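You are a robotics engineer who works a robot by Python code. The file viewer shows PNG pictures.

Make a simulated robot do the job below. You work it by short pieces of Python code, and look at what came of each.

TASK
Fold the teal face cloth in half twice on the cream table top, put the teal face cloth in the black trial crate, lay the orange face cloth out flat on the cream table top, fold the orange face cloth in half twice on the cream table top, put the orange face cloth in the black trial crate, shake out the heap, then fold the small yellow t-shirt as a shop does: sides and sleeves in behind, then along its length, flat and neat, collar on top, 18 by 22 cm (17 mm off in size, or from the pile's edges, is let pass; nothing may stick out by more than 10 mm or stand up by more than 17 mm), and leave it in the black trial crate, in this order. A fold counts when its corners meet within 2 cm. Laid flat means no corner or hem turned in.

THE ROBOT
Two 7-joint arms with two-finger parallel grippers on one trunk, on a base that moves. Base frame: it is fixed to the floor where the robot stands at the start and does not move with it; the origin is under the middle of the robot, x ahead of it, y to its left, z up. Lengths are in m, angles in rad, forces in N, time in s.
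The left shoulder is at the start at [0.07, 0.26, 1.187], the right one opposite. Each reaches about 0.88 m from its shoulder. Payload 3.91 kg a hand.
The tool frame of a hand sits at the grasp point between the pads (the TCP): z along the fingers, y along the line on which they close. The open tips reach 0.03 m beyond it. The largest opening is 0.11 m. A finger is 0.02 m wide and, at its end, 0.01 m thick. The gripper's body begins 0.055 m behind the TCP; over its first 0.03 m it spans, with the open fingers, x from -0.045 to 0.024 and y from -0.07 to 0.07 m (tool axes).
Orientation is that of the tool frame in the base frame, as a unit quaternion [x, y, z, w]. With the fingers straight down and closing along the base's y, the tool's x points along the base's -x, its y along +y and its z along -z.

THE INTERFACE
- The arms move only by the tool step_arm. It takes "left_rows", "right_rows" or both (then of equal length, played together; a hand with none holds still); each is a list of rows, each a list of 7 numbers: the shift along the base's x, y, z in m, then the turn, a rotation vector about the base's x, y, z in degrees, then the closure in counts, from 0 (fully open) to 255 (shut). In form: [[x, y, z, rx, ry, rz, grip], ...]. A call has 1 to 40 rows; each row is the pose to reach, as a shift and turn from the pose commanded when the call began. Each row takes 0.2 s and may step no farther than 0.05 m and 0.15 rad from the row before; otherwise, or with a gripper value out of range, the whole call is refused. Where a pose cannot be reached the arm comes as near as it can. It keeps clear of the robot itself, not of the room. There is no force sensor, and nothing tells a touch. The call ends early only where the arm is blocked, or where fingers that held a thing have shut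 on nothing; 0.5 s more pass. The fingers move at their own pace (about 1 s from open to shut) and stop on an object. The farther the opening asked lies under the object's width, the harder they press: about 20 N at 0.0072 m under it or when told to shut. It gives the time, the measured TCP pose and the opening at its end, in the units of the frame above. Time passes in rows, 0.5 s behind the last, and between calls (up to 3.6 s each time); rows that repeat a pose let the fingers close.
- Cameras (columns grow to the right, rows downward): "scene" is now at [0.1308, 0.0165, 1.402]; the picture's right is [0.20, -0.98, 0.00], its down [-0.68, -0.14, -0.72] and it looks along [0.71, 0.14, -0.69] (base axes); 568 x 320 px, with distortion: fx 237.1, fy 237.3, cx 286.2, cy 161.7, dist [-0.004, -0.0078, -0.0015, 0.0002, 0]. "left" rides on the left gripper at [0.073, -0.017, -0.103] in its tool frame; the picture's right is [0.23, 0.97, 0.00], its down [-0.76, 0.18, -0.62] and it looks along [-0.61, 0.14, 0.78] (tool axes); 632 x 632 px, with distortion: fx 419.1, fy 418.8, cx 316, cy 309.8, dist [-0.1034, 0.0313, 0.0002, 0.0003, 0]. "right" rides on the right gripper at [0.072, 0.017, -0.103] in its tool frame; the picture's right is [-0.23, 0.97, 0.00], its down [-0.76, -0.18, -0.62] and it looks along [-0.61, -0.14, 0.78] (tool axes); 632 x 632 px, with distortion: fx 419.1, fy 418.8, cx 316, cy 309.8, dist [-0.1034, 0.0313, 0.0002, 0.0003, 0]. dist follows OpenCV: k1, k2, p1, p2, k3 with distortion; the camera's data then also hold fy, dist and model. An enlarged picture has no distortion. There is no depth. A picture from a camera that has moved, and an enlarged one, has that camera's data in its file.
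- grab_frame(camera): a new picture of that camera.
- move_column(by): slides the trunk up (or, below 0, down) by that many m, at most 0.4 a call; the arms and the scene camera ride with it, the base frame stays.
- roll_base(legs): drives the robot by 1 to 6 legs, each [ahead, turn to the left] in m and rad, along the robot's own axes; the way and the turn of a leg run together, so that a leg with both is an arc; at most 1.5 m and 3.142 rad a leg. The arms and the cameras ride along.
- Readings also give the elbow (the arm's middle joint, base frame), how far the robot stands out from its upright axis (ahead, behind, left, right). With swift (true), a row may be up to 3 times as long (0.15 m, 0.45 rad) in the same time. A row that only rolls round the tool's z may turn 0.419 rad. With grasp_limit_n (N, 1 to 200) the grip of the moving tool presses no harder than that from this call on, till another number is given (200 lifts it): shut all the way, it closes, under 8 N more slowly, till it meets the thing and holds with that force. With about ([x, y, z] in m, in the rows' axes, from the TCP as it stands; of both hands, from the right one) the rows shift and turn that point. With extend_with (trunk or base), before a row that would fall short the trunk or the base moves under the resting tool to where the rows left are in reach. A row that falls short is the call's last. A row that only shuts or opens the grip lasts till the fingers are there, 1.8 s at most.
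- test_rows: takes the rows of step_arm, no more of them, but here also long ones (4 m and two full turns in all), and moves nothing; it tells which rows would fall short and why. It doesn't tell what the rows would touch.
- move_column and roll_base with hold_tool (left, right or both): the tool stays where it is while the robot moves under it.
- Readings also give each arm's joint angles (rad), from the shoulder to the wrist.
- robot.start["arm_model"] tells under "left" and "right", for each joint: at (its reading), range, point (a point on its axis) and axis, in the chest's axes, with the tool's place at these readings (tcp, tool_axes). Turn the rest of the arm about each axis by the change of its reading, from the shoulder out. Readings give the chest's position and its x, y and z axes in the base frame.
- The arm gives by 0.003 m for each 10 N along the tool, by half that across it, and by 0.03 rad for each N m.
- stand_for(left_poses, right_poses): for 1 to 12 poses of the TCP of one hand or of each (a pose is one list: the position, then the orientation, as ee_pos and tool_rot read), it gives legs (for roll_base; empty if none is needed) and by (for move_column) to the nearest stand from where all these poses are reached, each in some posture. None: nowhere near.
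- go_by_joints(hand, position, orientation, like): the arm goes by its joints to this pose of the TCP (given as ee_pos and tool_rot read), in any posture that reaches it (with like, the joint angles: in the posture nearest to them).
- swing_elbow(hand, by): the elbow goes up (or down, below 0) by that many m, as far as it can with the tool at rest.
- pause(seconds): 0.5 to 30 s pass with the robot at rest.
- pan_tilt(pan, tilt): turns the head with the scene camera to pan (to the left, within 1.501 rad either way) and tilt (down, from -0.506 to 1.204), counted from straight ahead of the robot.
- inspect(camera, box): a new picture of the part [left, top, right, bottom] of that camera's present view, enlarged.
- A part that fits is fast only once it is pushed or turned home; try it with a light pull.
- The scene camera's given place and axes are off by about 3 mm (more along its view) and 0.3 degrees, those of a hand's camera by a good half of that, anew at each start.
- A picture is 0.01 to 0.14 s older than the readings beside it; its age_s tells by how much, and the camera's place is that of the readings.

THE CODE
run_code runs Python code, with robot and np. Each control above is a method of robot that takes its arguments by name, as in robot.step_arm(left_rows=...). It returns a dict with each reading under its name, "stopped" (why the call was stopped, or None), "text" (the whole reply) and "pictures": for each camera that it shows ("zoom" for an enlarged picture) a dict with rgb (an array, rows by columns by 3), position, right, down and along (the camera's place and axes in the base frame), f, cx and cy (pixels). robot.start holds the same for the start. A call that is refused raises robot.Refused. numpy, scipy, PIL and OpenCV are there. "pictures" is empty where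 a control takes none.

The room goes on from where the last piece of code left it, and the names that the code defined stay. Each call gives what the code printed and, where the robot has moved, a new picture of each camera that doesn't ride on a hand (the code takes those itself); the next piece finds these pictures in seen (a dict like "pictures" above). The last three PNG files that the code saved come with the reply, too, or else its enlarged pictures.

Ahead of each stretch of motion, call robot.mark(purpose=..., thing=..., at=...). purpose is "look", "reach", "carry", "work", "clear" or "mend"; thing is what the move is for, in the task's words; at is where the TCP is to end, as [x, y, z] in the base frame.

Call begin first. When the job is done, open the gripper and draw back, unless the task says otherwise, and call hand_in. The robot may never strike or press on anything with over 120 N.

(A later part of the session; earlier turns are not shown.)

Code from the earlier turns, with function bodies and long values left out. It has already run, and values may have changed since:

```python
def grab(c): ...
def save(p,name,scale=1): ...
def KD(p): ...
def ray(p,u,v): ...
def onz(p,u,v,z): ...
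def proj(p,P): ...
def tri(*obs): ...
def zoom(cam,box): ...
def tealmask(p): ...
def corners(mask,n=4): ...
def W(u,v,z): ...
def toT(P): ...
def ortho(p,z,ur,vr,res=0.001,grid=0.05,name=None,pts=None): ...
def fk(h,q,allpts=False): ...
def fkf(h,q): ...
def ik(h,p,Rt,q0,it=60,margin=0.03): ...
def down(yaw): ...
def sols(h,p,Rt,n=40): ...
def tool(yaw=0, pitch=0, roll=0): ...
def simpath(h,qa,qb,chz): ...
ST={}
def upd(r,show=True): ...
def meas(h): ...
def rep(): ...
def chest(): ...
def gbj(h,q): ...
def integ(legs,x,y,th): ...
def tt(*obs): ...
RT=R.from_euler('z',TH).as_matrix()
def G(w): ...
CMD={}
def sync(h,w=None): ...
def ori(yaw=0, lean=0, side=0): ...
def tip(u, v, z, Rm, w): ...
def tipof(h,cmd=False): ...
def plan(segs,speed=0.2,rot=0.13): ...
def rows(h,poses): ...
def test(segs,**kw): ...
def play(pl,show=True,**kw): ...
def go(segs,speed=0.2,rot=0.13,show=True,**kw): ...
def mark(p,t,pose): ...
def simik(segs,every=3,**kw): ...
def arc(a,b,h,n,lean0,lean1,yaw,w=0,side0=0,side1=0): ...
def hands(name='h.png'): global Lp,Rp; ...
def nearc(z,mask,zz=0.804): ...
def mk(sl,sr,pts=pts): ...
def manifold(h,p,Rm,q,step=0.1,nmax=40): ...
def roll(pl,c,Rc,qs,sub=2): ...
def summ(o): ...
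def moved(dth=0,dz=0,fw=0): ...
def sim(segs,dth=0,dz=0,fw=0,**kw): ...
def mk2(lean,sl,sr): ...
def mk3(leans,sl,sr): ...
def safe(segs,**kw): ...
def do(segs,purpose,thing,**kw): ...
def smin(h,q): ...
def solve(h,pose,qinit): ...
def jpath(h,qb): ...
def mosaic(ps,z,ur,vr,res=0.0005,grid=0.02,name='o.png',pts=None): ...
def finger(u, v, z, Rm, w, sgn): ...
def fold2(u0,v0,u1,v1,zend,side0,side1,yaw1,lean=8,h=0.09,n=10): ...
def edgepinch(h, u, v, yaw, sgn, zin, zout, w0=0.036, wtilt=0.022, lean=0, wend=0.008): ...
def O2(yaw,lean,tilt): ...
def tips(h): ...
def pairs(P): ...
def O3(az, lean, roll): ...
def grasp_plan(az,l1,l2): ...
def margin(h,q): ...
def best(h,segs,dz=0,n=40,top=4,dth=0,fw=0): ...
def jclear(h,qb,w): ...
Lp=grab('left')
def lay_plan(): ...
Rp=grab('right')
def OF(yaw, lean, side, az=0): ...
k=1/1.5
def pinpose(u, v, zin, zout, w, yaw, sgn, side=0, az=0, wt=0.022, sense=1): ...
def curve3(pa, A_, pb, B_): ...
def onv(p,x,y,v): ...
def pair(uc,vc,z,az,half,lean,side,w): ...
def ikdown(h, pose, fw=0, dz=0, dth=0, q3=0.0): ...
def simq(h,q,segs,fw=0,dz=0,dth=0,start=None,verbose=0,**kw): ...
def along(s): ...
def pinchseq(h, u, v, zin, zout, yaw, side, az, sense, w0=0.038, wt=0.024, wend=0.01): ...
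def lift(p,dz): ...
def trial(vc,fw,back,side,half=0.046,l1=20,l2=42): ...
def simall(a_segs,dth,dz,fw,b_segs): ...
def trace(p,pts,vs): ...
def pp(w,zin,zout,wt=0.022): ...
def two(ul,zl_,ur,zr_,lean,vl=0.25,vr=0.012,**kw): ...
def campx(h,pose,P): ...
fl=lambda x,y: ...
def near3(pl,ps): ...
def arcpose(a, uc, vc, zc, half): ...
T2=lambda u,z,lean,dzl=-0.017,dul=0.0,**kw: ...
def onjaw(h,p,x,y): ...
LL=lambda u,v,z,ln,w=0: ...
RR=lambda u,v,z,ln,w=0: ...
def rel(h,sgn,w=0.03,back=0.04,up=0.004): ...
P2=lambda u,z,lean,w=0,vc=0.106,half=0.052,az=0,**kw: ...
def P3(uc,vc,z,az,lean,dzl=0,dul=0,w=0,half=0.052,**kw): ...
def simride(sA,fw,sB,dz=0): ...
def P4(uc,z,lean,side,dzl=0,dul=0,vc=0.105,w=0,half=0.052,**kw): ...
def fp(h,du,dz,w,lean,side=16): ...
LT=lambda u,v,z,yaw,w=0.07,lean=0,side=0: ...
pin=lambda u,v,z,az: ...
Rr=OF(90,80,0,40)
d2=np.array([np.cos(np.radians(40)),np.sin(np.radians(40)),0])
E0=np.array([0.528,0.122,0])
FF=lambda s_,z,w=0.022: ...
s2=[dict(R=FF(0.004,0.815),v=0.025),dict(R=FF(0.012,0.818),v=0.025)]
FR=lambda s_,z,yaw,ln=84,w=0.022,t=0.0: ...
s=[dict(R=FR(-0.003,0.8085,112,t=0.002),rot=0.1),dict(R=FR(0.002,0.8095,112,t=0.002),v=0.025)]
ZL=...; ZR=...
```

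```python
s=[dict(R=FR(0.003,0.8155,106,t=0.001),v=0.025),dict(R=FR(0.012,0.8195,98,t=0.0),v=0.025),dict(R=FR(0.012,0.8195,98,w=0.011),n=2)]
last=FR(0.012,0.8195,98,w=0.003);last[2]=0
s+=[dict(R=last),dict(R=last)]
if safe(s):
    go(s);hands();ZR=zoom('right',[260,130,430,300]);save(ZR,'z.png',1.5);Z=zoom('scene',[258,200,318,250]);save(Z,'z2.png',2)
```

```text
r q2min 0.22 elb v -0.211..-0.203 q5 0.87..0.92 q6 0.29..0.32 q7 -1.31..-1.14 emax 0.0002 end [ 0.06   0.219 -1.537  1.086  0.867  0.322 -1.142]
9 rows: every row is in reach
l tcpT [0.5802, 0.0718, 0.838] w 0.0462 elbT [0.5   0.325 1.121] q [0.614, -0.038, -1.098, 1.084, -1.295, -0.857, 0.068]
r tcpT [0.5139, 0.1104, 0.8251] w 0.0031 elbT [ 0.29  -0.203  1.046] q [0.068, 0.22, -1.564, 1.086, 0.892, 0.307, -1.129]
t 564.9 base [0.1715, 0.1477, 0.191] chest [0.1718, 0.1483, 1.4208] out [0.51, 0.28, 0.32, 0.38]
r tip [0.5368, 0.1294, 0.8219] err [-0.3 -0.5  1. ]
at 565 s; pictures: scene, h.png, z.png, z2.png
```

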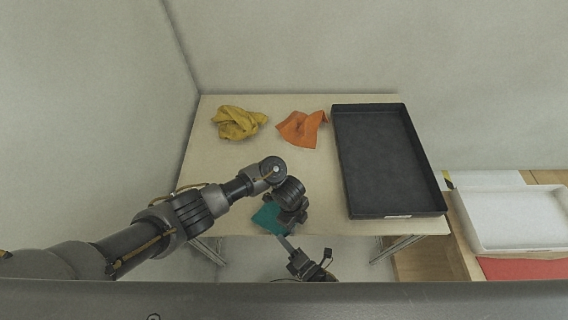

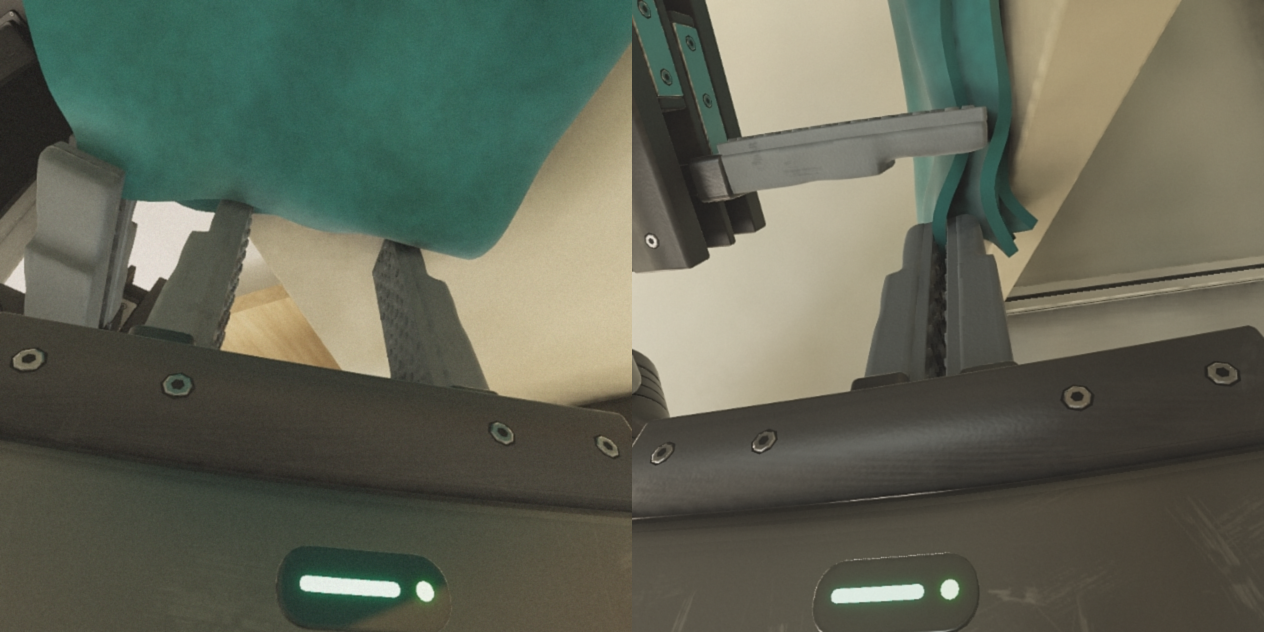

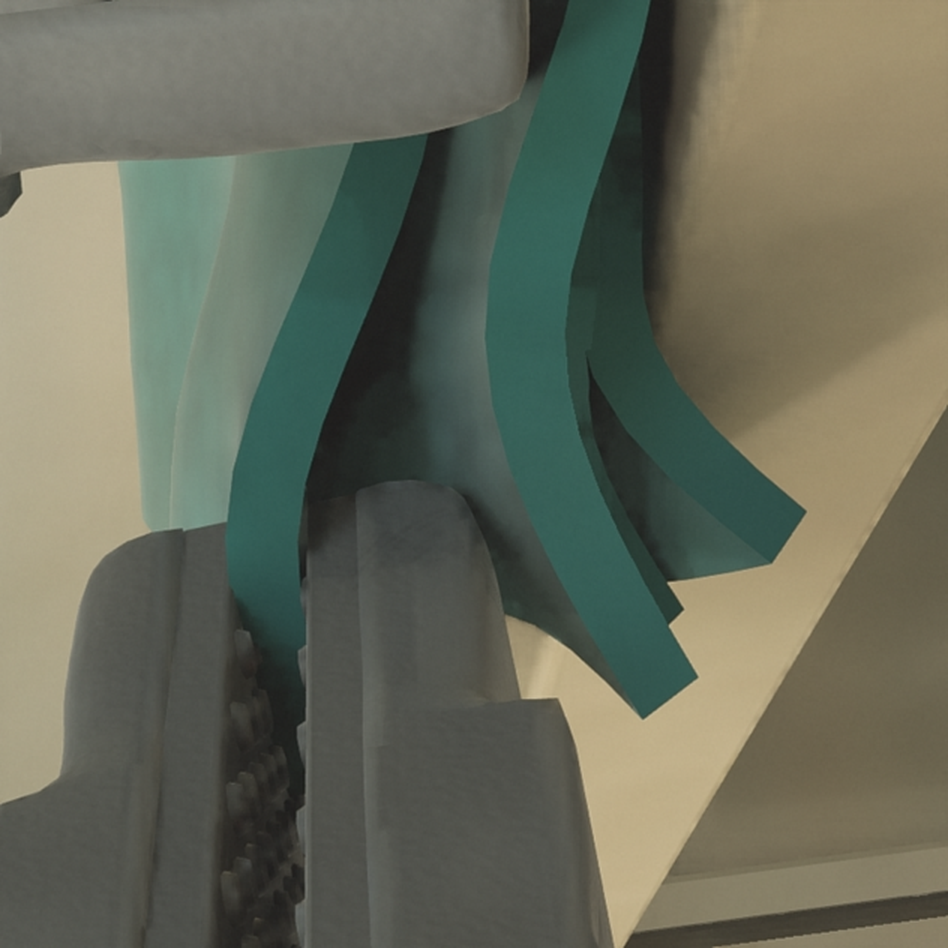

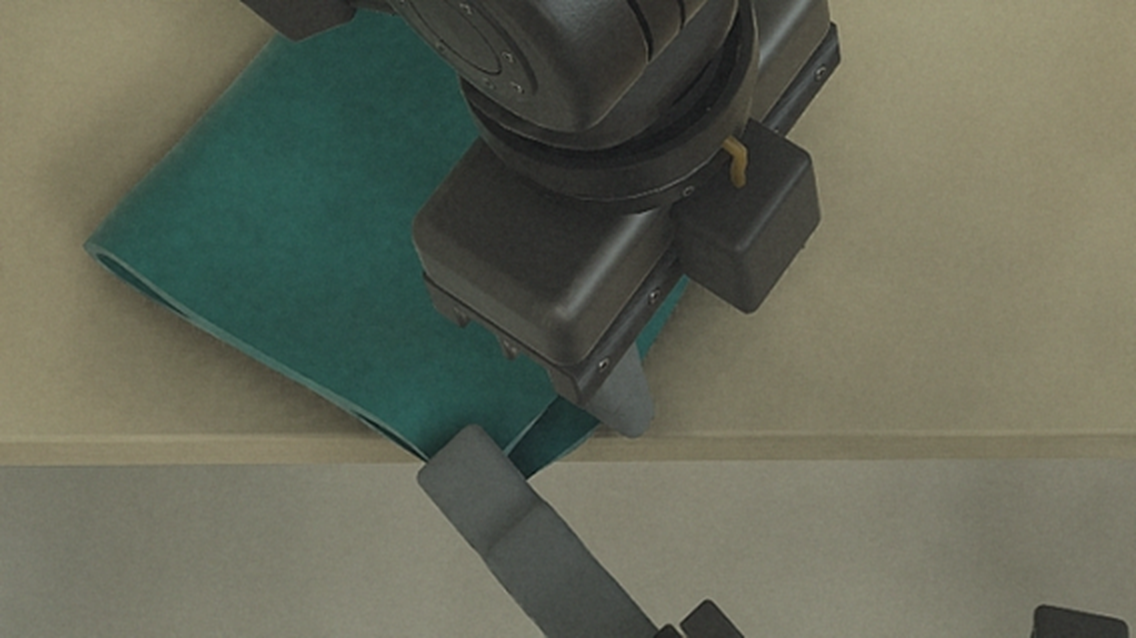

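```python
p=list(CMD['right']);p[0]=p[0]+RT@np.array([-0.005,-0.011,0.001])
go([dict(R=p,v=0.02)]);hands();ZR=zoom('right',[260,130,430,300]);save(ZR,'z.png',1.5);Z=zoom('scene',[258,200,318,250]);save(Z,'z2.png',2)
```

```text
l tcpT [0.5802, 0.0718, 0.838] w 0.0462 elbT [0.5   0.325 1.121] q [0.614, -0.038, -1.098, 1.084, -1.295, -0.857, 0.068]
r tcpT [0.509, 0.0991, 0.825] w 0.0034 elbT [ 0.287 -0.213  1.047] q [0.061, 0.246, -1.566, 1.108, 0.899, 0.312, -1.129]
t 566.2 base [0.1715, 0.1477, 0.191] chest [0.1718, 0.1482, 1.4208] out [0.51, 0.28, 0.32, 0.39]
r tip [0.532, 0.1182, 0.8218] err [-0.2 -0.8 -0.1]
at 566 s; pictures: scene, h.png, z.png, z2.png
```

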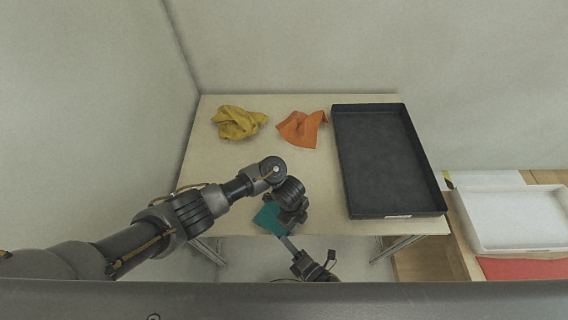

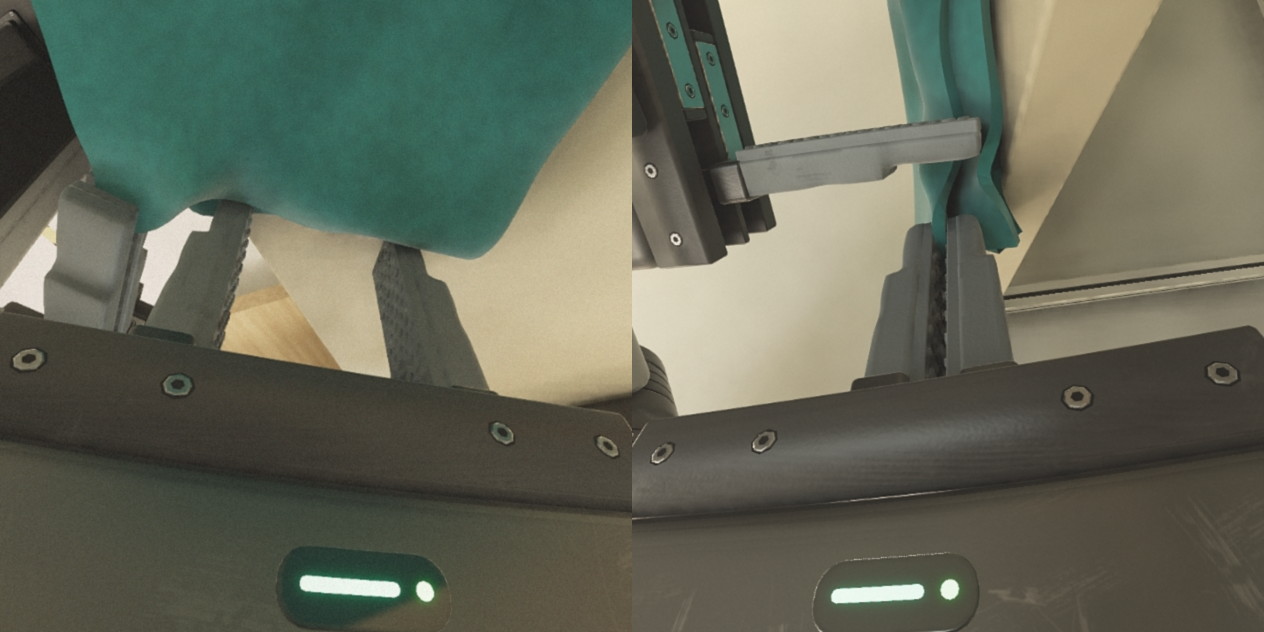

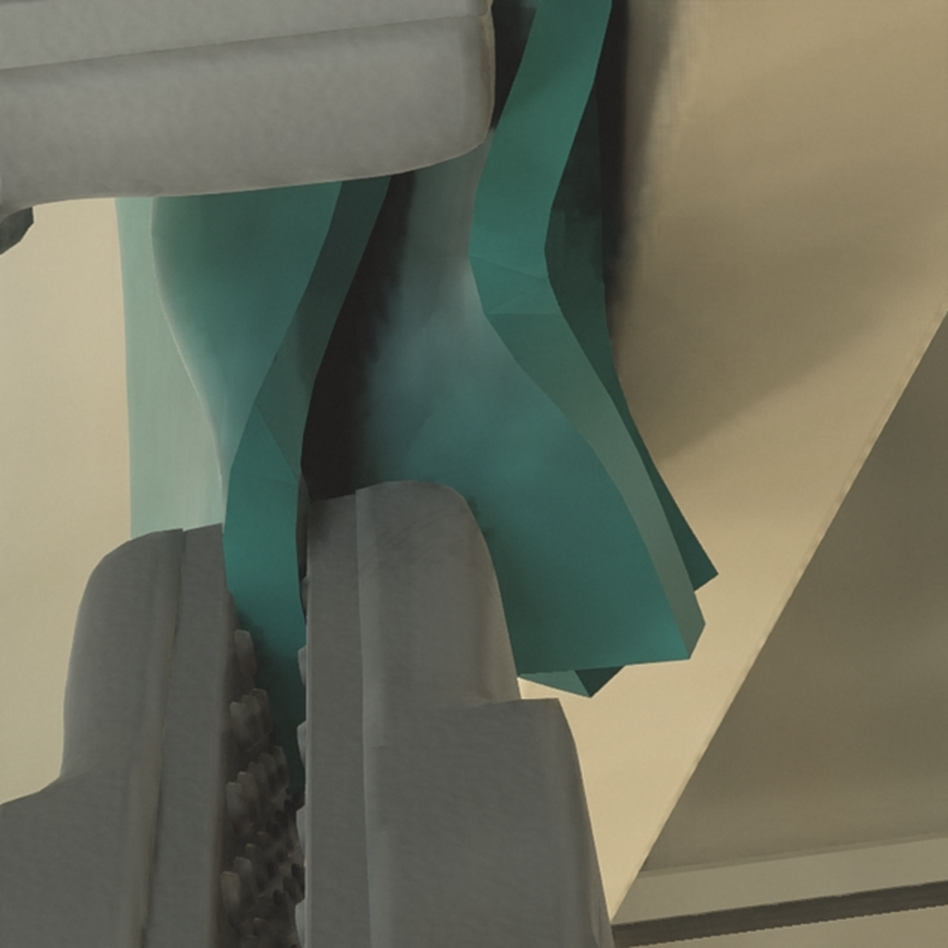

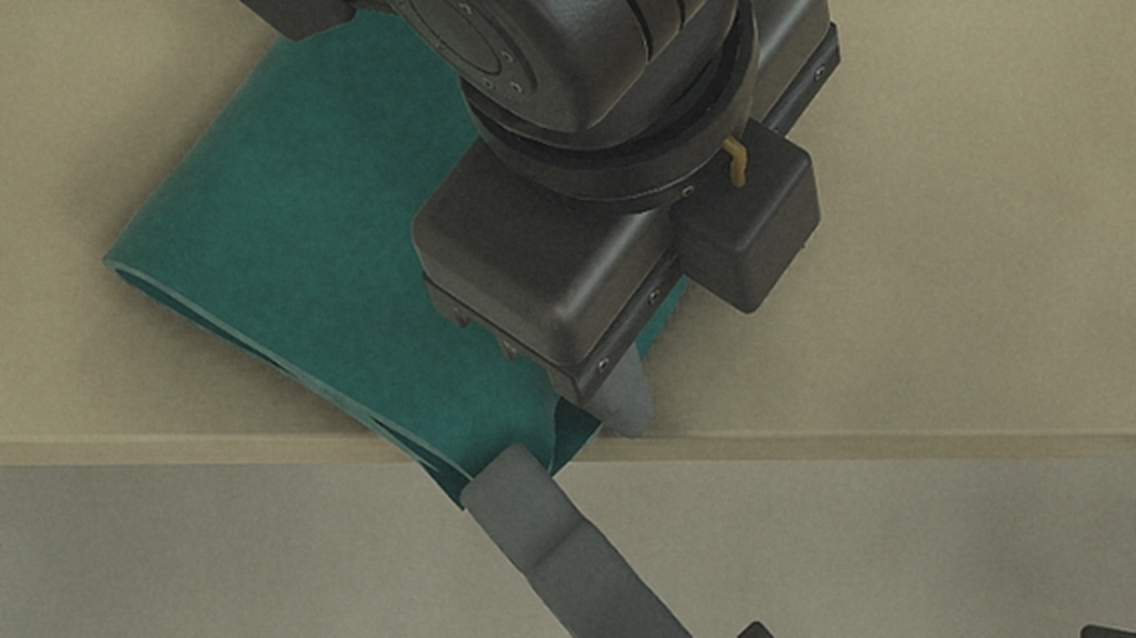

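```python
p,Rm,_=CMD['right'];f=toT(p+0.03*Rm[:,2]+0.0015*Rm[:,1])
s=[dict(R=finger(*(f+[0,0,0.003]),Rm,0.022,1),n=3),dict(R=finger(*(f-0.025*d2+[0,0,0.003]),Rm,0.024,1),v=0.04),dict(R=tip(0.475,0.09,0.818,OF(90,72,0,22),0.04),v=0.1)]
if safe(s):
    go(s);hands();ZR=zoom('right',[200,80,400,280]);save(ZR,'z.png',1.5);Z=zoom('scene',[258,200,318,250]);save(Z,'z2.png',2)
```

```text
r q2min 0.23 elb v -0.238..-0.205 q5 0.90..1.07 q6 0.03..0.30 q7 -1.19..-1.14 emax 0.0001 end [-0.147  0.227 -1.483  1.314  1.066  0.034 -1.192]
11 rows: every row is in reach
l tcpT [0.5802, 0.0718, 0.838] w 0.0465 elbT [0.5   0.325 1.121] q [0.614, -0.038, -1.098, 1.084, -1.295, -0.857, 0.068]
r tcpT [0.4488, 0.0793, 0.8277] w 0.0403 elbT [ 0.209 -0.204  1.049] q [-0.155, 0.227, -1.466, 1.321, 1.054, 0.04, -1.204]
t 569.4 base [0.1715, 0.1477, 0.191] chest [0.1718, 0.1482, 1.4208] out [0.51, 0.28, 0.32, 0.39]
r tip [0.4753, 0.09, 0.8184] err [ 0.3 -0.   0.4]
at 569 s; pictures: scene, h.png, z.png, z2.png
```

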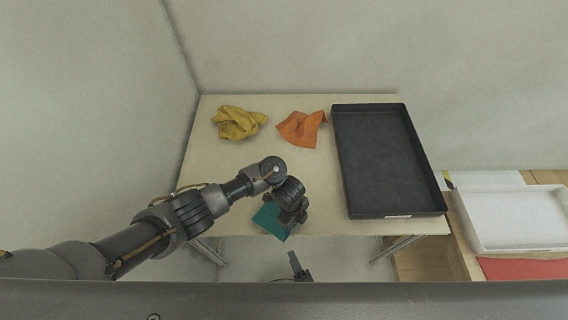

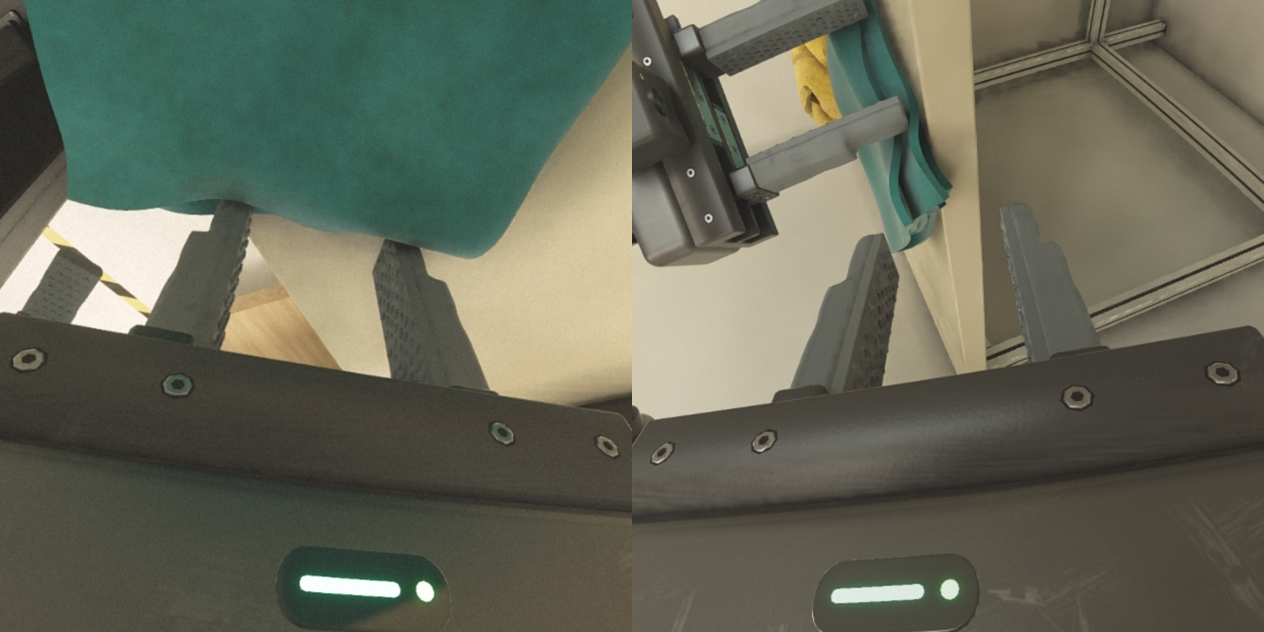

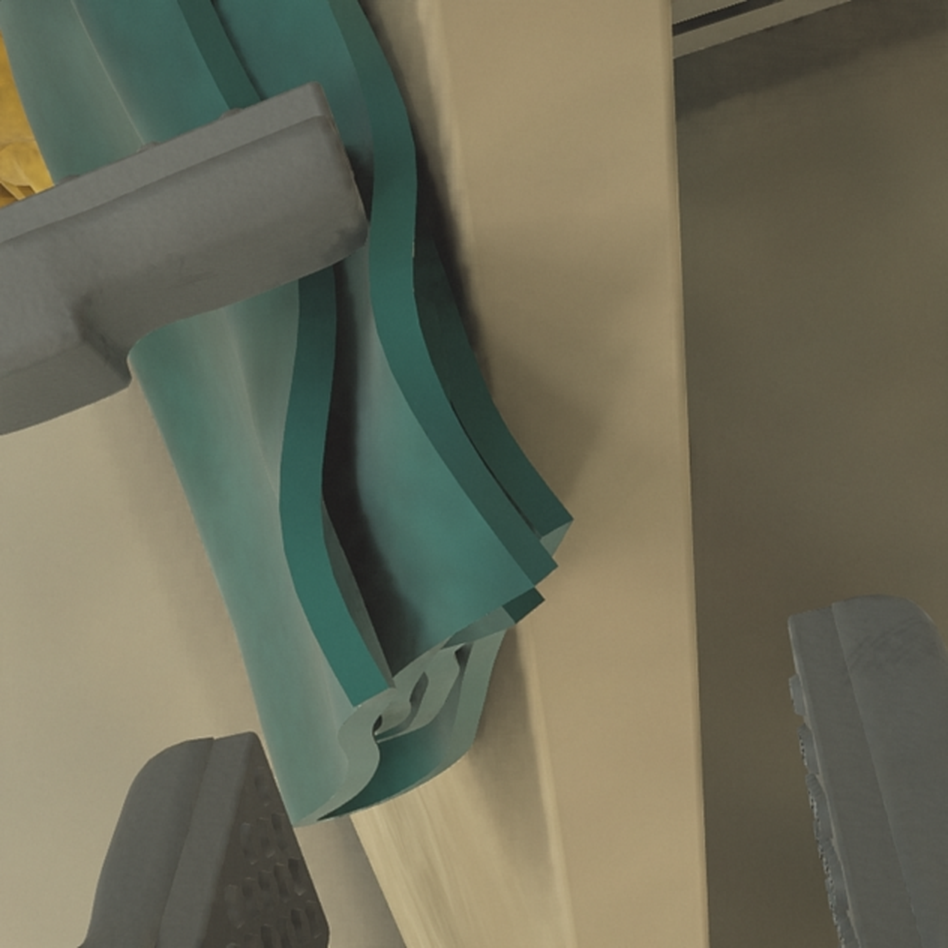

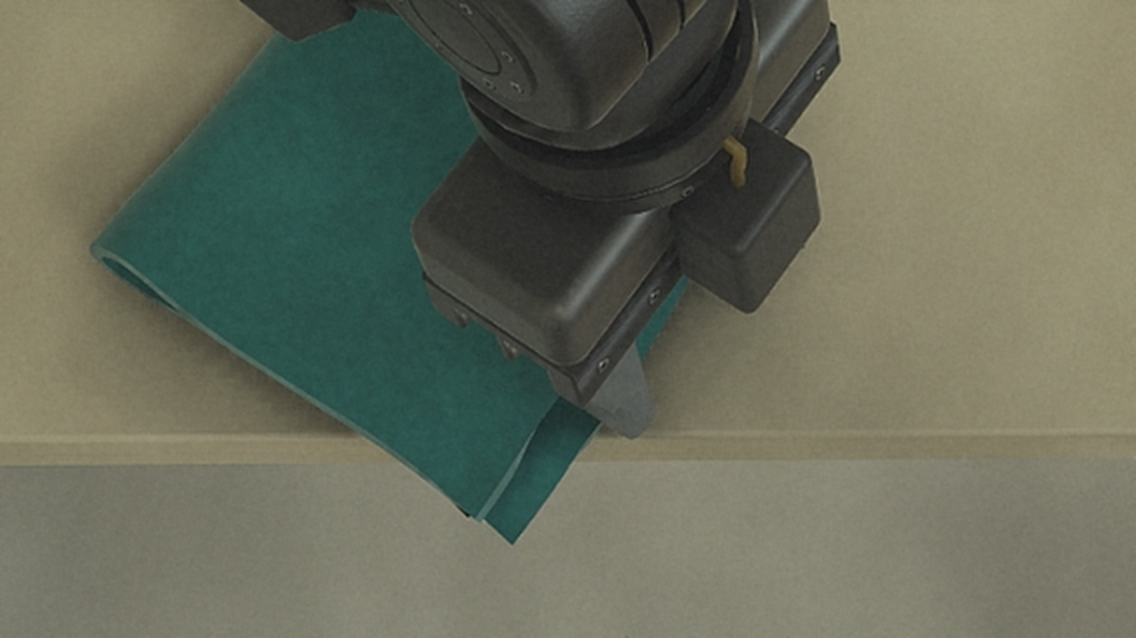

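```python
Bc=tt((ZR,356*k,706*k),(Z,477/2,516/2));Tc=tt((ZR,533*k,586*k),(Z,513/2,543/2));print('B',Bc,'T',Tc)
print("T'",tt((ZR,517*k,620*k),(Z,468/2,516/2)))
o,d=ray(ZR,556*k,530*k);print("B'",[toT(o+d*t).round(4) for t in (0.14,0.15,0.16,0.17)])
print(toT(o),np.linalg.norm(W(*Tc[0])-o))
```

```text
B (array([0.52 , 0.123, 0.827]), array([0.001, 0.001])) T (array([0.518, 0.114, 0.806]), array([0.001, 0.001]))
T' (array([0.526, 0.126, 0.806]), array([0.001, 0.001]))
B' [array([0.479, 0.069, 0.815]), array([0.486, 0.075, 0.813]), array([0.493, 0.082, 0.811]), array([0.5  , 0.089, 0.808])]
[ 0.381 -0.027  0.844] 0.20038463638900758
at 569 s; pictures: none, as the robot has not moved
```

```python
s=[dict(L=pin(0.6162,0.0672,0.8073,-127),v=0.05),dict(L=pin(0.6147,0.0652,0.835,-127),v=0.08),dict(L=tip(0.64,0.115,0.855,OF(-110,0,0,0),0.05),R=tip(0.50,0.10,0.818,OF(90,66,0,10),0.045),v=0.12)]
if safe(s):
    go(s);hands();c_=proj(Rp,W(0.56,0.12,0.81))[0];print(c_)
    ZR=zoom('right',[int(c_[0]-60),int(c_[1]-60),int(c_[0]+60),int(c_[1]+60)]);save(ZR,'z.png',1.5);Z=zoom('scene',[255,195,315,240]);save(Z,'z2.png',2)
```

```text
l q2min -0.08 elb v 0.310..0.336 q5 -1.44..-1.23 q6 -0.89..-0.76 q7 -0.05..0.65 emax 0.0003 end [ 0.843  0.001 -1.302  1.141 -1.436 -0.758  0.646]
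   r q2min 0.09 elb v -0.205..-0.153 q5 1.05..1.13 q6 -0.12..0.04 q7 -1.27..-1.20 emax 0.0000 end [-0.176  0.088 -1.37   1.303  1.13  -0.12  -1.267]
9 rows: every row is in reach
l tcpT [0.6405, 0.1153, 0.8854] w 0.0493 elbT [0.555 0.335 1.17 ] q [0.824, -0.003, -1.255, 1.136, -1.461, -0.798, 0.63]
r tcpT [0.4735, 0.0958, 0.8308] w 0.0453 elbT [ 0.204 -0.152  1.045] q [-0.178, 0.089, -1.37, 1.309, 1.131, -0.12, -1.274]
t 571.7 base [0.1715, 0.1477, 0.191] chest [0.1722, 0.1485, 1.4201] out [0.55, 0.28, 0.32, 0.34]
l tip [0.6405, 0.1154, 0.8554] err [0.5 0.4 0.4]
r tip [0.5005, 0.1006, 0.8186] err [0.5 0.6 0.6]
[286.323 205.27 ]
at 572 s; pictures: scene, h.png, z.png, z2.png
```

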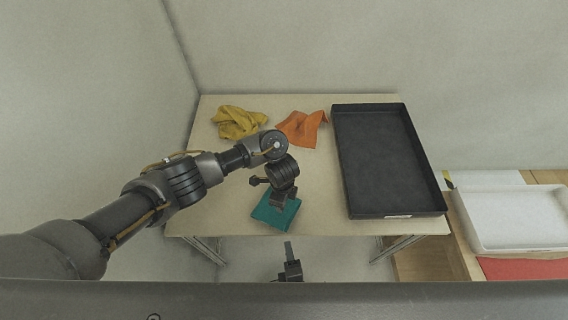

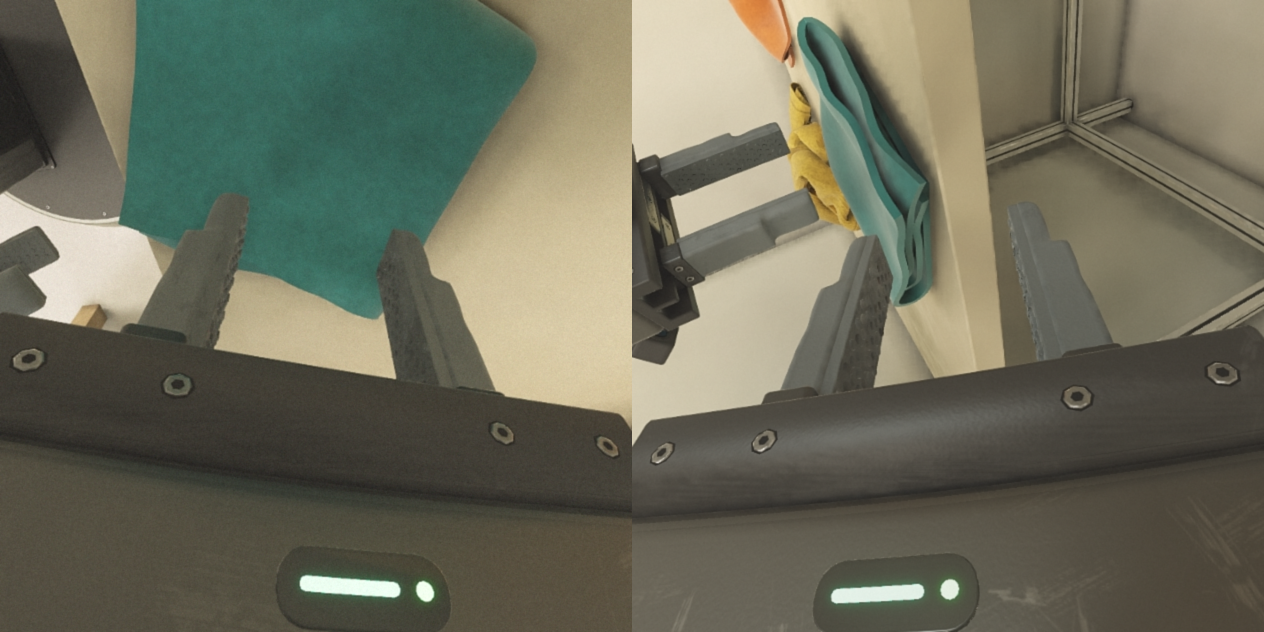

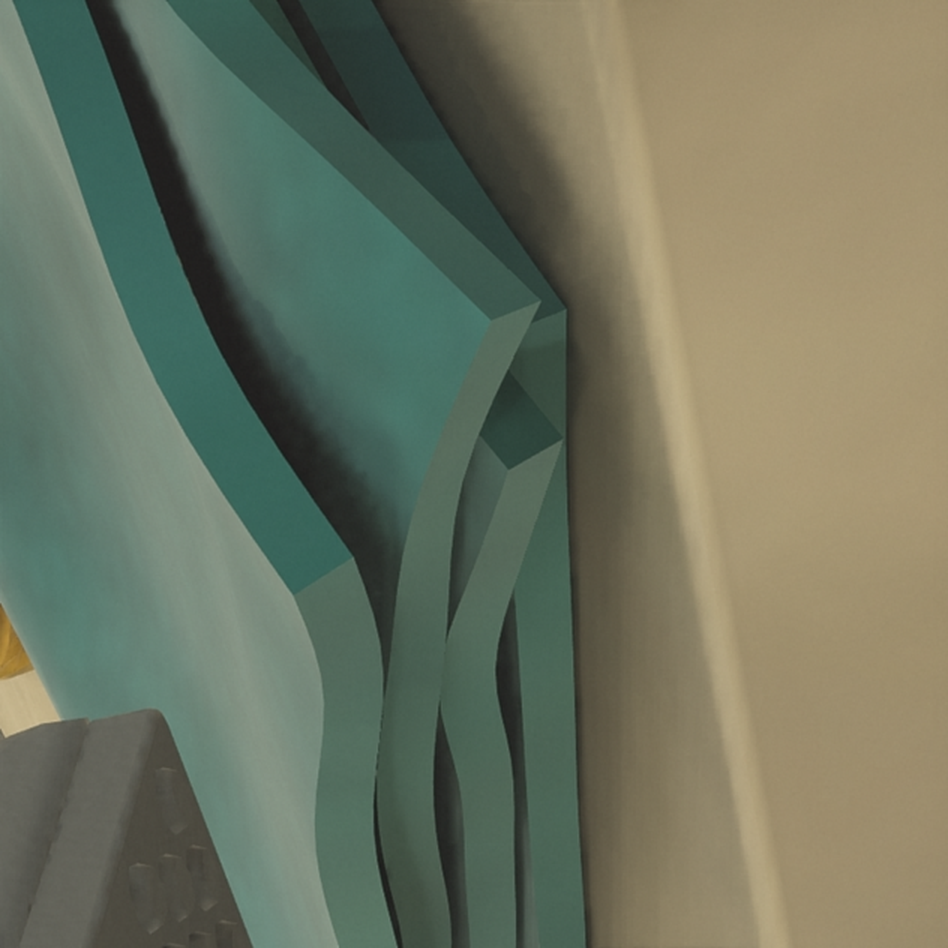

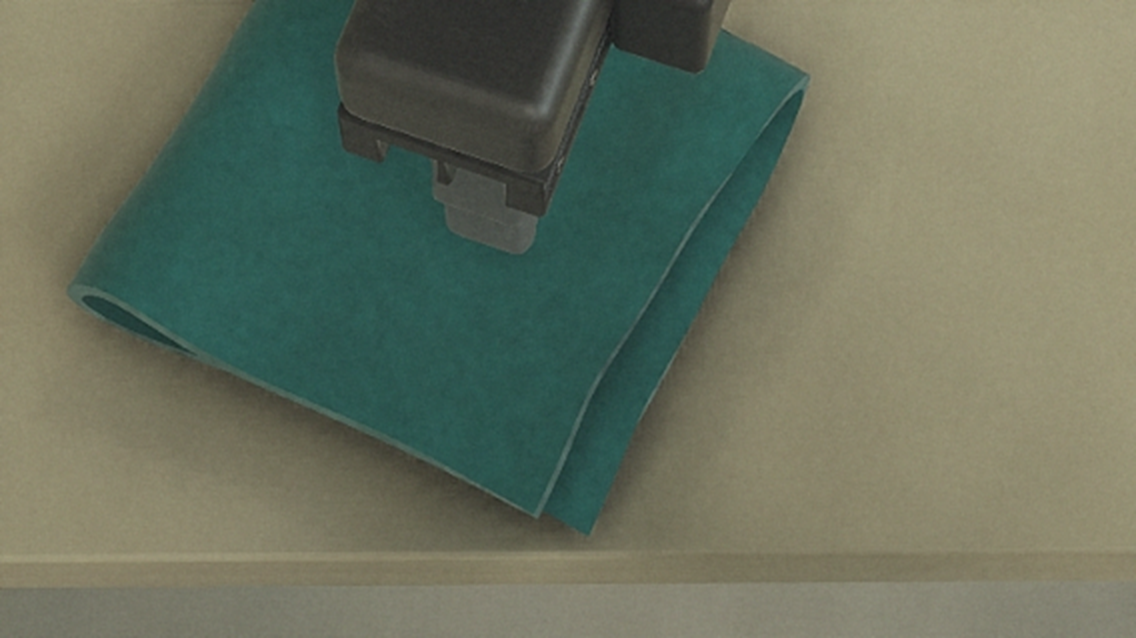

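```python
Bc=tt((ZR,297*k,595*k),(Z,537/2,513/2));Tc=tt((ZR,491*k,321*k),(Z,589/2,535/2));print('B',Bc,'T',Tc)
print("B'",toT(onz(ZR,567*k,310*k,0.8005)),toT(onz(ZR,531*k,325*k,0.8039)))
for z in (0.8035,0.805,0.8065): print("T' bottom at",z,toT(onz(ZR,563*k,438*k,z)))
print('B left cam',tt((Lp,119,223),(ZR,297*k,595*k)))
```

```text
B (array([0.55 , 0.117, 0.825]), array([0.001, 0.001])) T (array([0.549, 0.104, 0.81 ]), array([0.001, 0.001]))
B' [0.564 0.113 0.8  ] [0.562 0.112 0.804]
T' bottom at 0.8035 [0.561 0.12  0.803]
T' bottom at 0.805 [0.556 0.117 0.805]
T' bottom at 0.8065 [0.552 0.114 0.806]
B left cam (array([0.553, 0.119, 0.825]), array([0.001, 0.001]))
at 572 s; pictures: none, as the robot has not moved
```

```python
s=[dict(L=tip(0.65,0.14,0.835,OF(-110,0,0,0),0.05),R=tip(0.47,0.095,0.805,OF(90,85,0,18),0.06)),dict(L=tip(0.65,0.14,0.8126,OF(-110,0,0,0),0.05),v=0.06),dict(L=tip(0.614,0.14,0.8126,OF(-110,0,0,0),0.05),v=0.06)]
s2=[dict(R=tip(0.54,0.122,0.805,OF(90,96,0,18),0.06))]
if safe(s+s2):
    robot.mark(purpose='carry',thing='teal face cloth',at=list(map(float,s[-1]['L'][0])))
    go(s);hands();c_=proj(Rp,W(0.525,0.115,0.805))[0];print(c_)
    ZR=zoom('right',[int(c_[0]-80),int(c_[1]-80),int(c_[0]+80),int(c_[1]+80)]);save(ZR,'z.png',1.5);Z=zoom('scene',[255,205,315,250]);save(Z,'z2.png',2)
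```

```text
l q2min 0.02 elb v 0.344..0.364 q5 -1.41..-1.26 q6 -0.78..-0.72 q7 0.46..0.62 emax 0.0002 end [ 0.763  0.074 -1.35   1.19  -1.319 -0.784  0.58 ]
   r q2min -0.31 elb v -0.151..-0.020 q5 0.71..1.22 q6 0.05..1.26 q7 -1.21..-0.86 emax 0.0003 end [-0.055 -0.309 -0.561  0.294  0.707  1.258 -1.209]
10 rows: right hand would fall short: row 10 (row 10: the arm would meet the robot's body; short by 0.037 m and 0.087 rad; the last pose is in reach with the trunk moved by -0.05 m; with extend_with the robot looks for a place from which the rows are in reach)
at 572 s; pictures: scene
```

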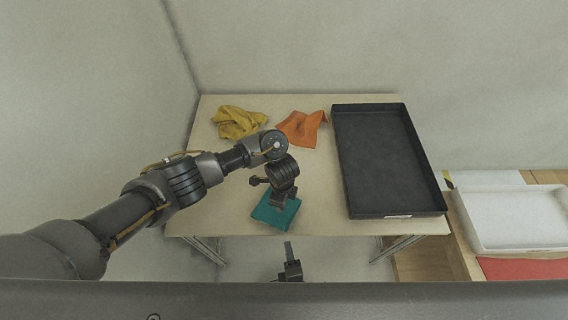

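```python
s[0]['R']=tip(0.47,0.095,0.81,OF(90,80,0,22),0.06)
s2=[dict(R=tip(0.54,0.122,0.805,OF(90,86,0,22),0.06))]
if safe(s+s2):
    robot.mark(purpose='carry',thing='teal face cloth',at=list(map(float,s[-1]['L'][0])))
    go(s);hands();c_=proj(Rp,W(0.525,0.115,0.805))[0];print(c_)
    ZR=zoom('right',[int(c_[0]-80),int(c_[1]-80),int(c_[0]+80),int(c_[1]+80)]);save(ZR,'z.png',1.5);Z=zoom('scene',[255,205,315,250]);save(Z,'z2.png',2)
```

```text
l q2min 0.02 elb v 0.344..0.364 q5 -1.41..-1.26 q6 -0.78..-0.72 q7 0.46..0.62 emax 0.0002 end [ 0.763  0.074 -1.35   1.19  -1.319 -0.784  0.58 ]
   r q2min -0.06 elb v -0.168..-0.099 q5 1.08..1.12 q6 0.01..0.47 q7 -1.20..-0.92 emax 0.0002 end [-0.076 -0.056 -1.3    0.708  1.082  0.472 -0.917]
10 rows: every row is in reach
l tcpT [0.6157, 0.1401, 0.8446] w 0.0493 elbT [0.54  0.365 1.152] q [0.768, 0.073, -1.354, 1.192, -1.319, -0.784, 0.579]
r tcpT [0.4426, 0.084, 0.816] w 0.0601 elbT [ 0.202 -0.166  1.047] q [-0.18, 0.126, -1.428, 1.049, 1.121, 0.29, -1.058]
t 574.0 base [0.1716, 0.1477, 0.191] chest [0.1717, 0.1481, 1.4207] out [0.53, 0.28, 0.33, 0.35]
l tip [0.6158, 0.1402, 0.8146] err [1.8 0.2 2. ]
r tip [0.4701, 0.095, 0.8109] err [ 0.1 -0.   0.9]
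[307.064 180.21 ]
at 574 s; pictures: scene, h.png, z.png, z2.png
```

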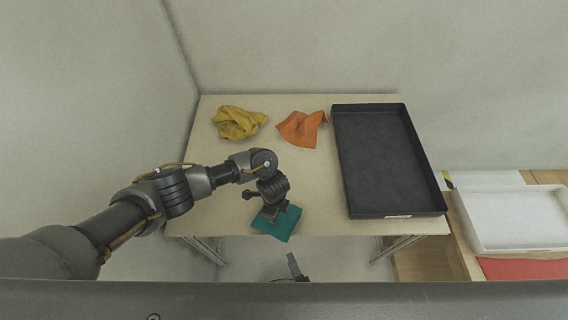

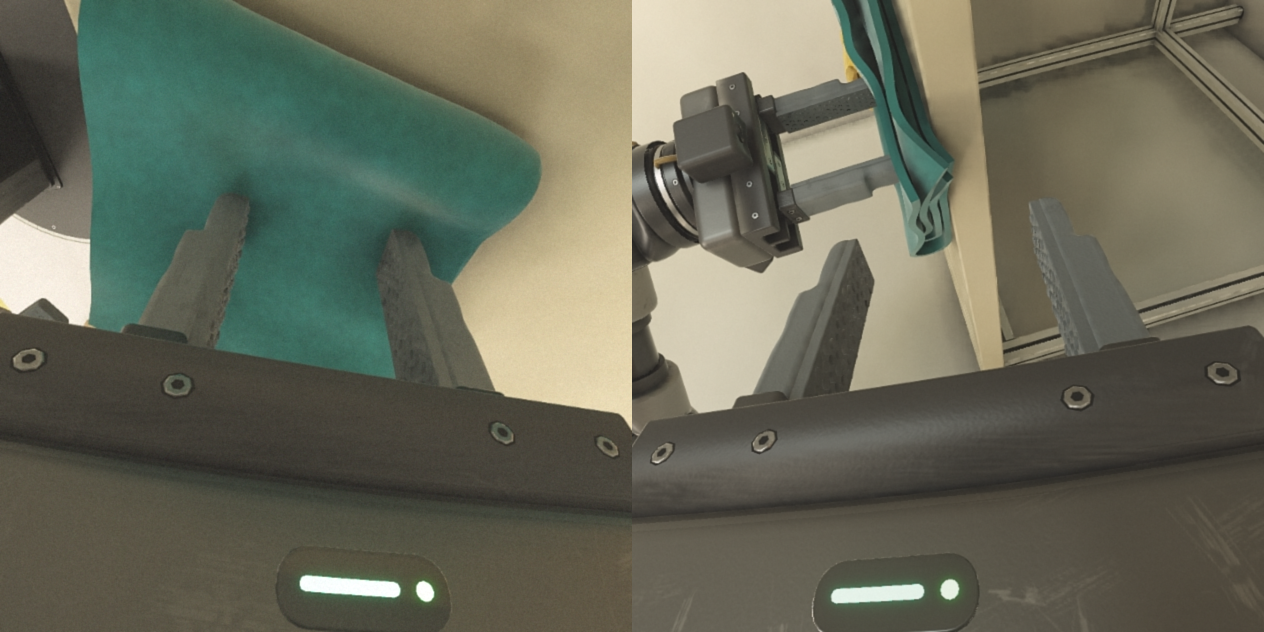

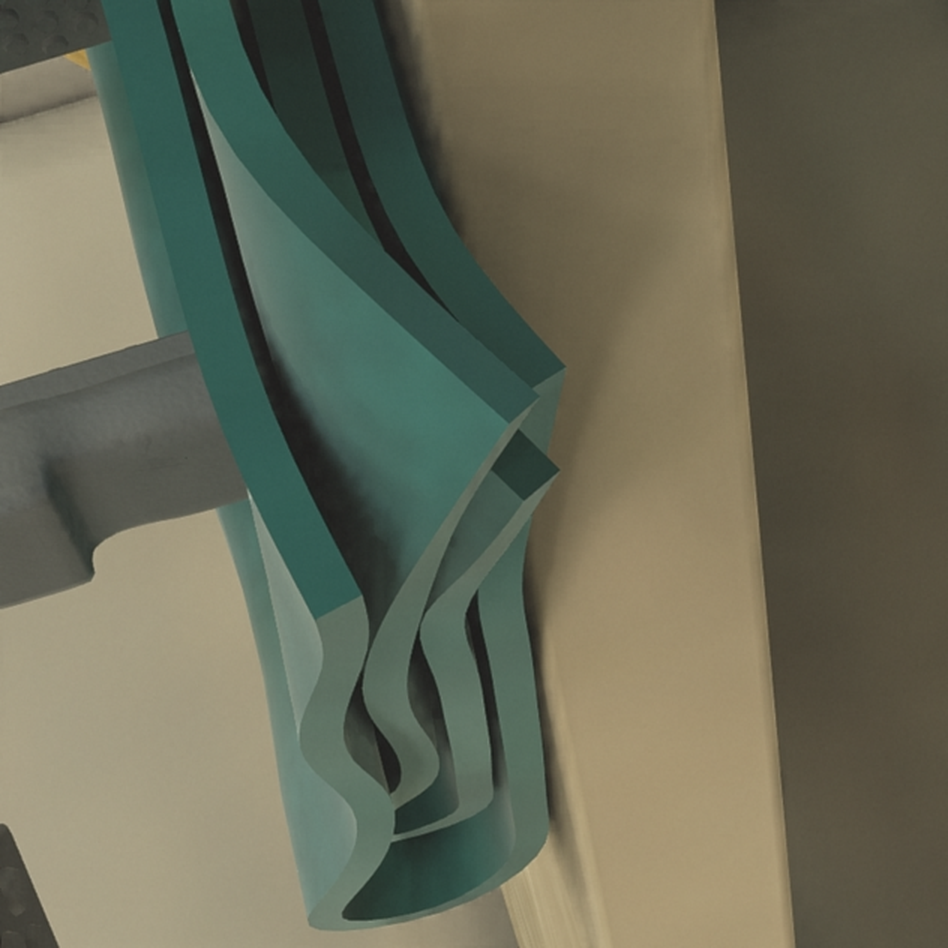

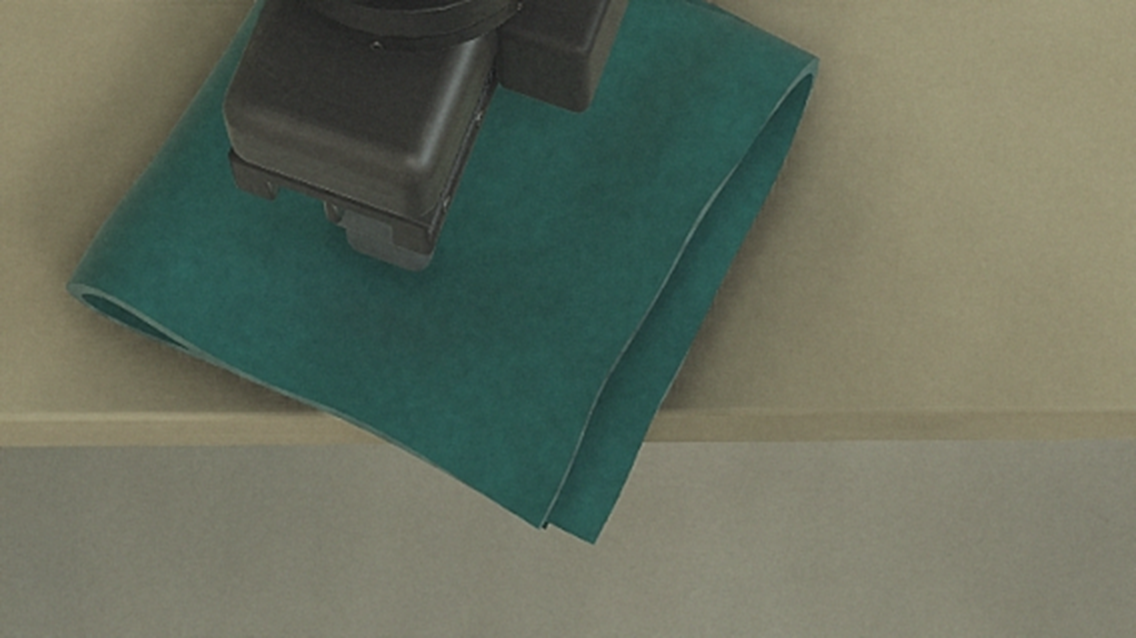

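```python
G4=lambda u,v,z,w,ln=86: finger(u,v,z,OF(90,ln,0,22),w,1)
s=[dict(R=G4(0.505,0.106,0.783,0.056),v=0.1),dict(R=G4(0.5415,0.1205,0.783,0.056),v=0.06),dict(R=G4(0.5395,0.1197,0.795,0.046),v=0.03),dict(R=G4(0.5395,0.1197,0.802,0.034),v=0.03),dict(R=G4(0.5405,0.12,0.8025,0.02,84),n=2)]
last=G4(0.541,0.1202,0.8025,0.011,82);last[2]=0
s2=[dict(R=G4(0.541,0.1202,0.8025,0.013,82)),dict(R=last),dict(R=last)]
if safe(s+s2):
    go(s);ZR=zoom('right',[230,130,430,330]);save(ZR,'z0.png',1.2);go(s2);ZR=zoom('right',[230,130,430,330]);save(ZR,'z.png',1.2)
```

```text
r q2min -0.03 elb v -0.148..-0.109 q5 1.04..1.12 q6 0.29..0.45 q7 -1.01..-0.94 emax 0.0003 end [-0.064  0.03  -1.374  0.904  1.044  0.294 -1.002]
14 rows: every row is in reach
l tcpT [0.6153, 0.1401, 0.8447] w 0.0493 elbT [0.54  0.365 1.152] q [0.768, 0.073, -1.353, 1.192, -1.321, -0.782, 0.581]
r tcpT [0.5138, 0.1093, 0.8163] w 0.0124 elbT [ 0.244 -0.124  1.043] q [-0.075, 0.01, -1.342, 0.869, 1.056, 0.365, -0.991]
t 577.3 base [0.1715, 0.1477, 0.191] chest [0.1717, 0.1482, 1.4207] out [0.53, 0.28, 0.33, 0.32]
r tip [0.5415, 0.1204, 0.8133] err [-0.   0.   0.9]
l tcpT [0.6152, 0.1402, 0.8447] w 0.0493 elbT [0.539 0.364 1.153] q [0.766, 0.073, -1.354, 1.19, -1.319, -0.782, 0.578]
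r tcpT [0.5145, 0.1098, 0.8127] w 0.0099 elbT [ 0.25  -0.127  1.043] q [-0.056, 0.017, -1.393, 0.871, 1.073, 0.295, -0.97]
t 579.5 base [0.1716, 0.1477, 0.191] chest [0.1715, 0.1483, 1.4213] out [0.53, 0.28, 0.33, 0.32]
r tip [0.5421, 0.1209, 0.8088] err [0.4 0.4 0.8]
at 580 s; pictures: scene, z0.png, z.png
```

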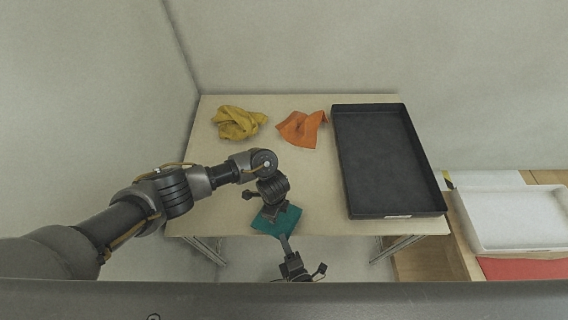

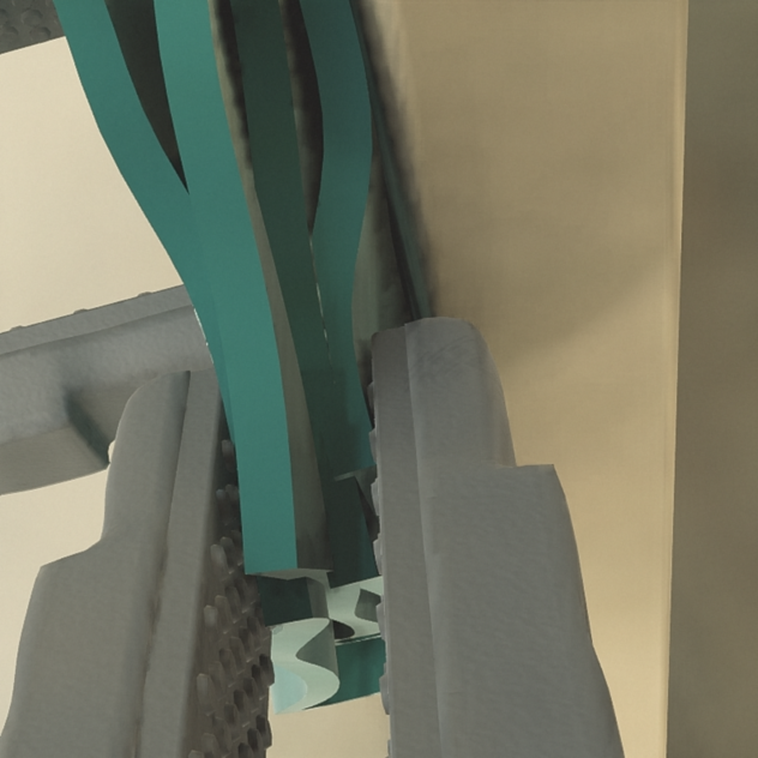

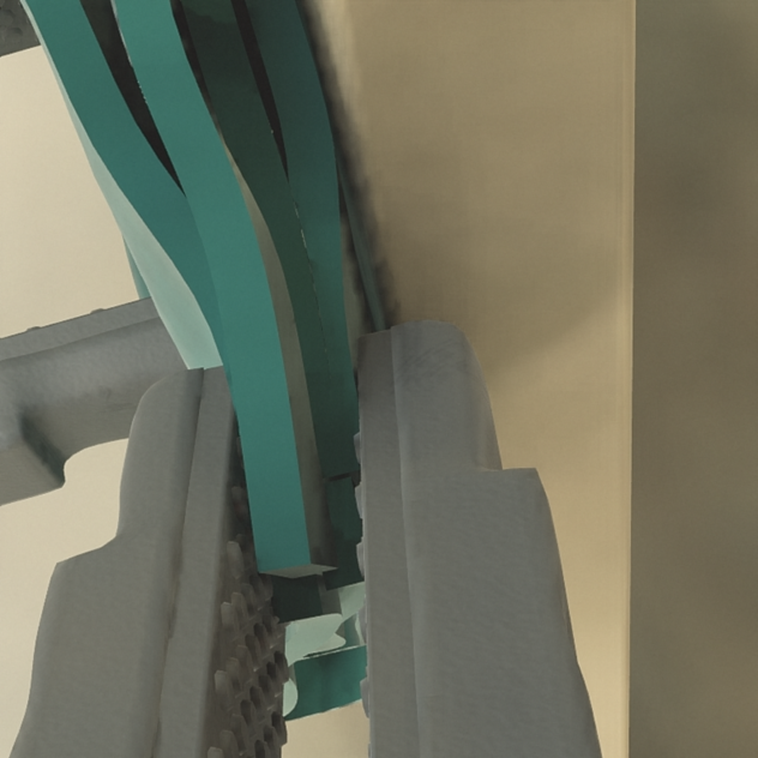

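```python
robot.mark(purpose='clear',thing='teal face cloth',at=list(map(float,W(0.66,0.25,0.93))))
go([dict(L=tip(0.625,0.145,0.85,OF(-105,0,0,0),0.05),v=0.12)],show=False)
def ikseed(h,ps,seed):
    c_,Rc_=chest();q,e,pts=ik(h,Rc_.T@(ps[0]-c_),Rc_.T@ps[1],seed);return q,e
def jpath(h,q):
    c_,Rc_=chest();qa=np.array(ST[h+'_joint angles']);T_=[];E_=[]
    for s_ in np.linspace(0,1,11):
        f=fkf(h,qa+(q-qa)*s_);T_.append(toT(c_+Rc_@(f[0]+0.03*f[1][:,2])));E_.append(toT(c_+Rc_@f[2][3]))
    T_=np.array(T_);print('  tip min',T_.min(0),'max',T_.max(0),'elb v',np.array(E_)[:,1].min().round(3),np.array(E_)[:,1].max().round(3))
print(ST['left_joint angles'])
for ps in (tip(0.68,0.27,0.89,OF(-90,20,0),0.04),tip(0.70,0.25,0.88,OF(-70,15,0),0.04)):
    for seed in ([0.1,0,-0.3,1.6,0.0,-1.3,-1.3],[0.1,0,-0.2,1.6,0.3,-1.3,-1.6]):
        q,e=ikseed('left',ps,seed);print(q,round(e,4));jpath('left',q)
```

```text
[0.873, 0.096, -1.429, 1.29, -1.401, -0.677, 0.831]
[ 0.08   0.132 -0.459  1.813  0.131 -1.515 -1.213] 0.0
  tip min [0.626 0.035 0.85 ] max [0.723 0.27  0.917] elb v 0.372 0.405
[ 0.097  0.128 -0.545  1.8    0.492 -1.514 -1.493] 0.0001
  tip min [0.626 0.027 0.85 ] max [0.739 0.27  0.925] elb v 0.372 0.401
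[ 0.171  0.046 -0.474  1.661  0.316 -1.56  -1.05 ] 0.0
  tip min [0.626 0.027 0.85 ] max [0.755 0.25  0.924] elb v 0.369 0.372
[ 0.197  0.034 -0.553  1.633  0.689 -1.559 -1.345] 0.0
  tip min [0.626 0.021 0.85 ] max [0.773 0.25  0.934] elb v 0.365 0.372
at 580 s; pictures: scene
```

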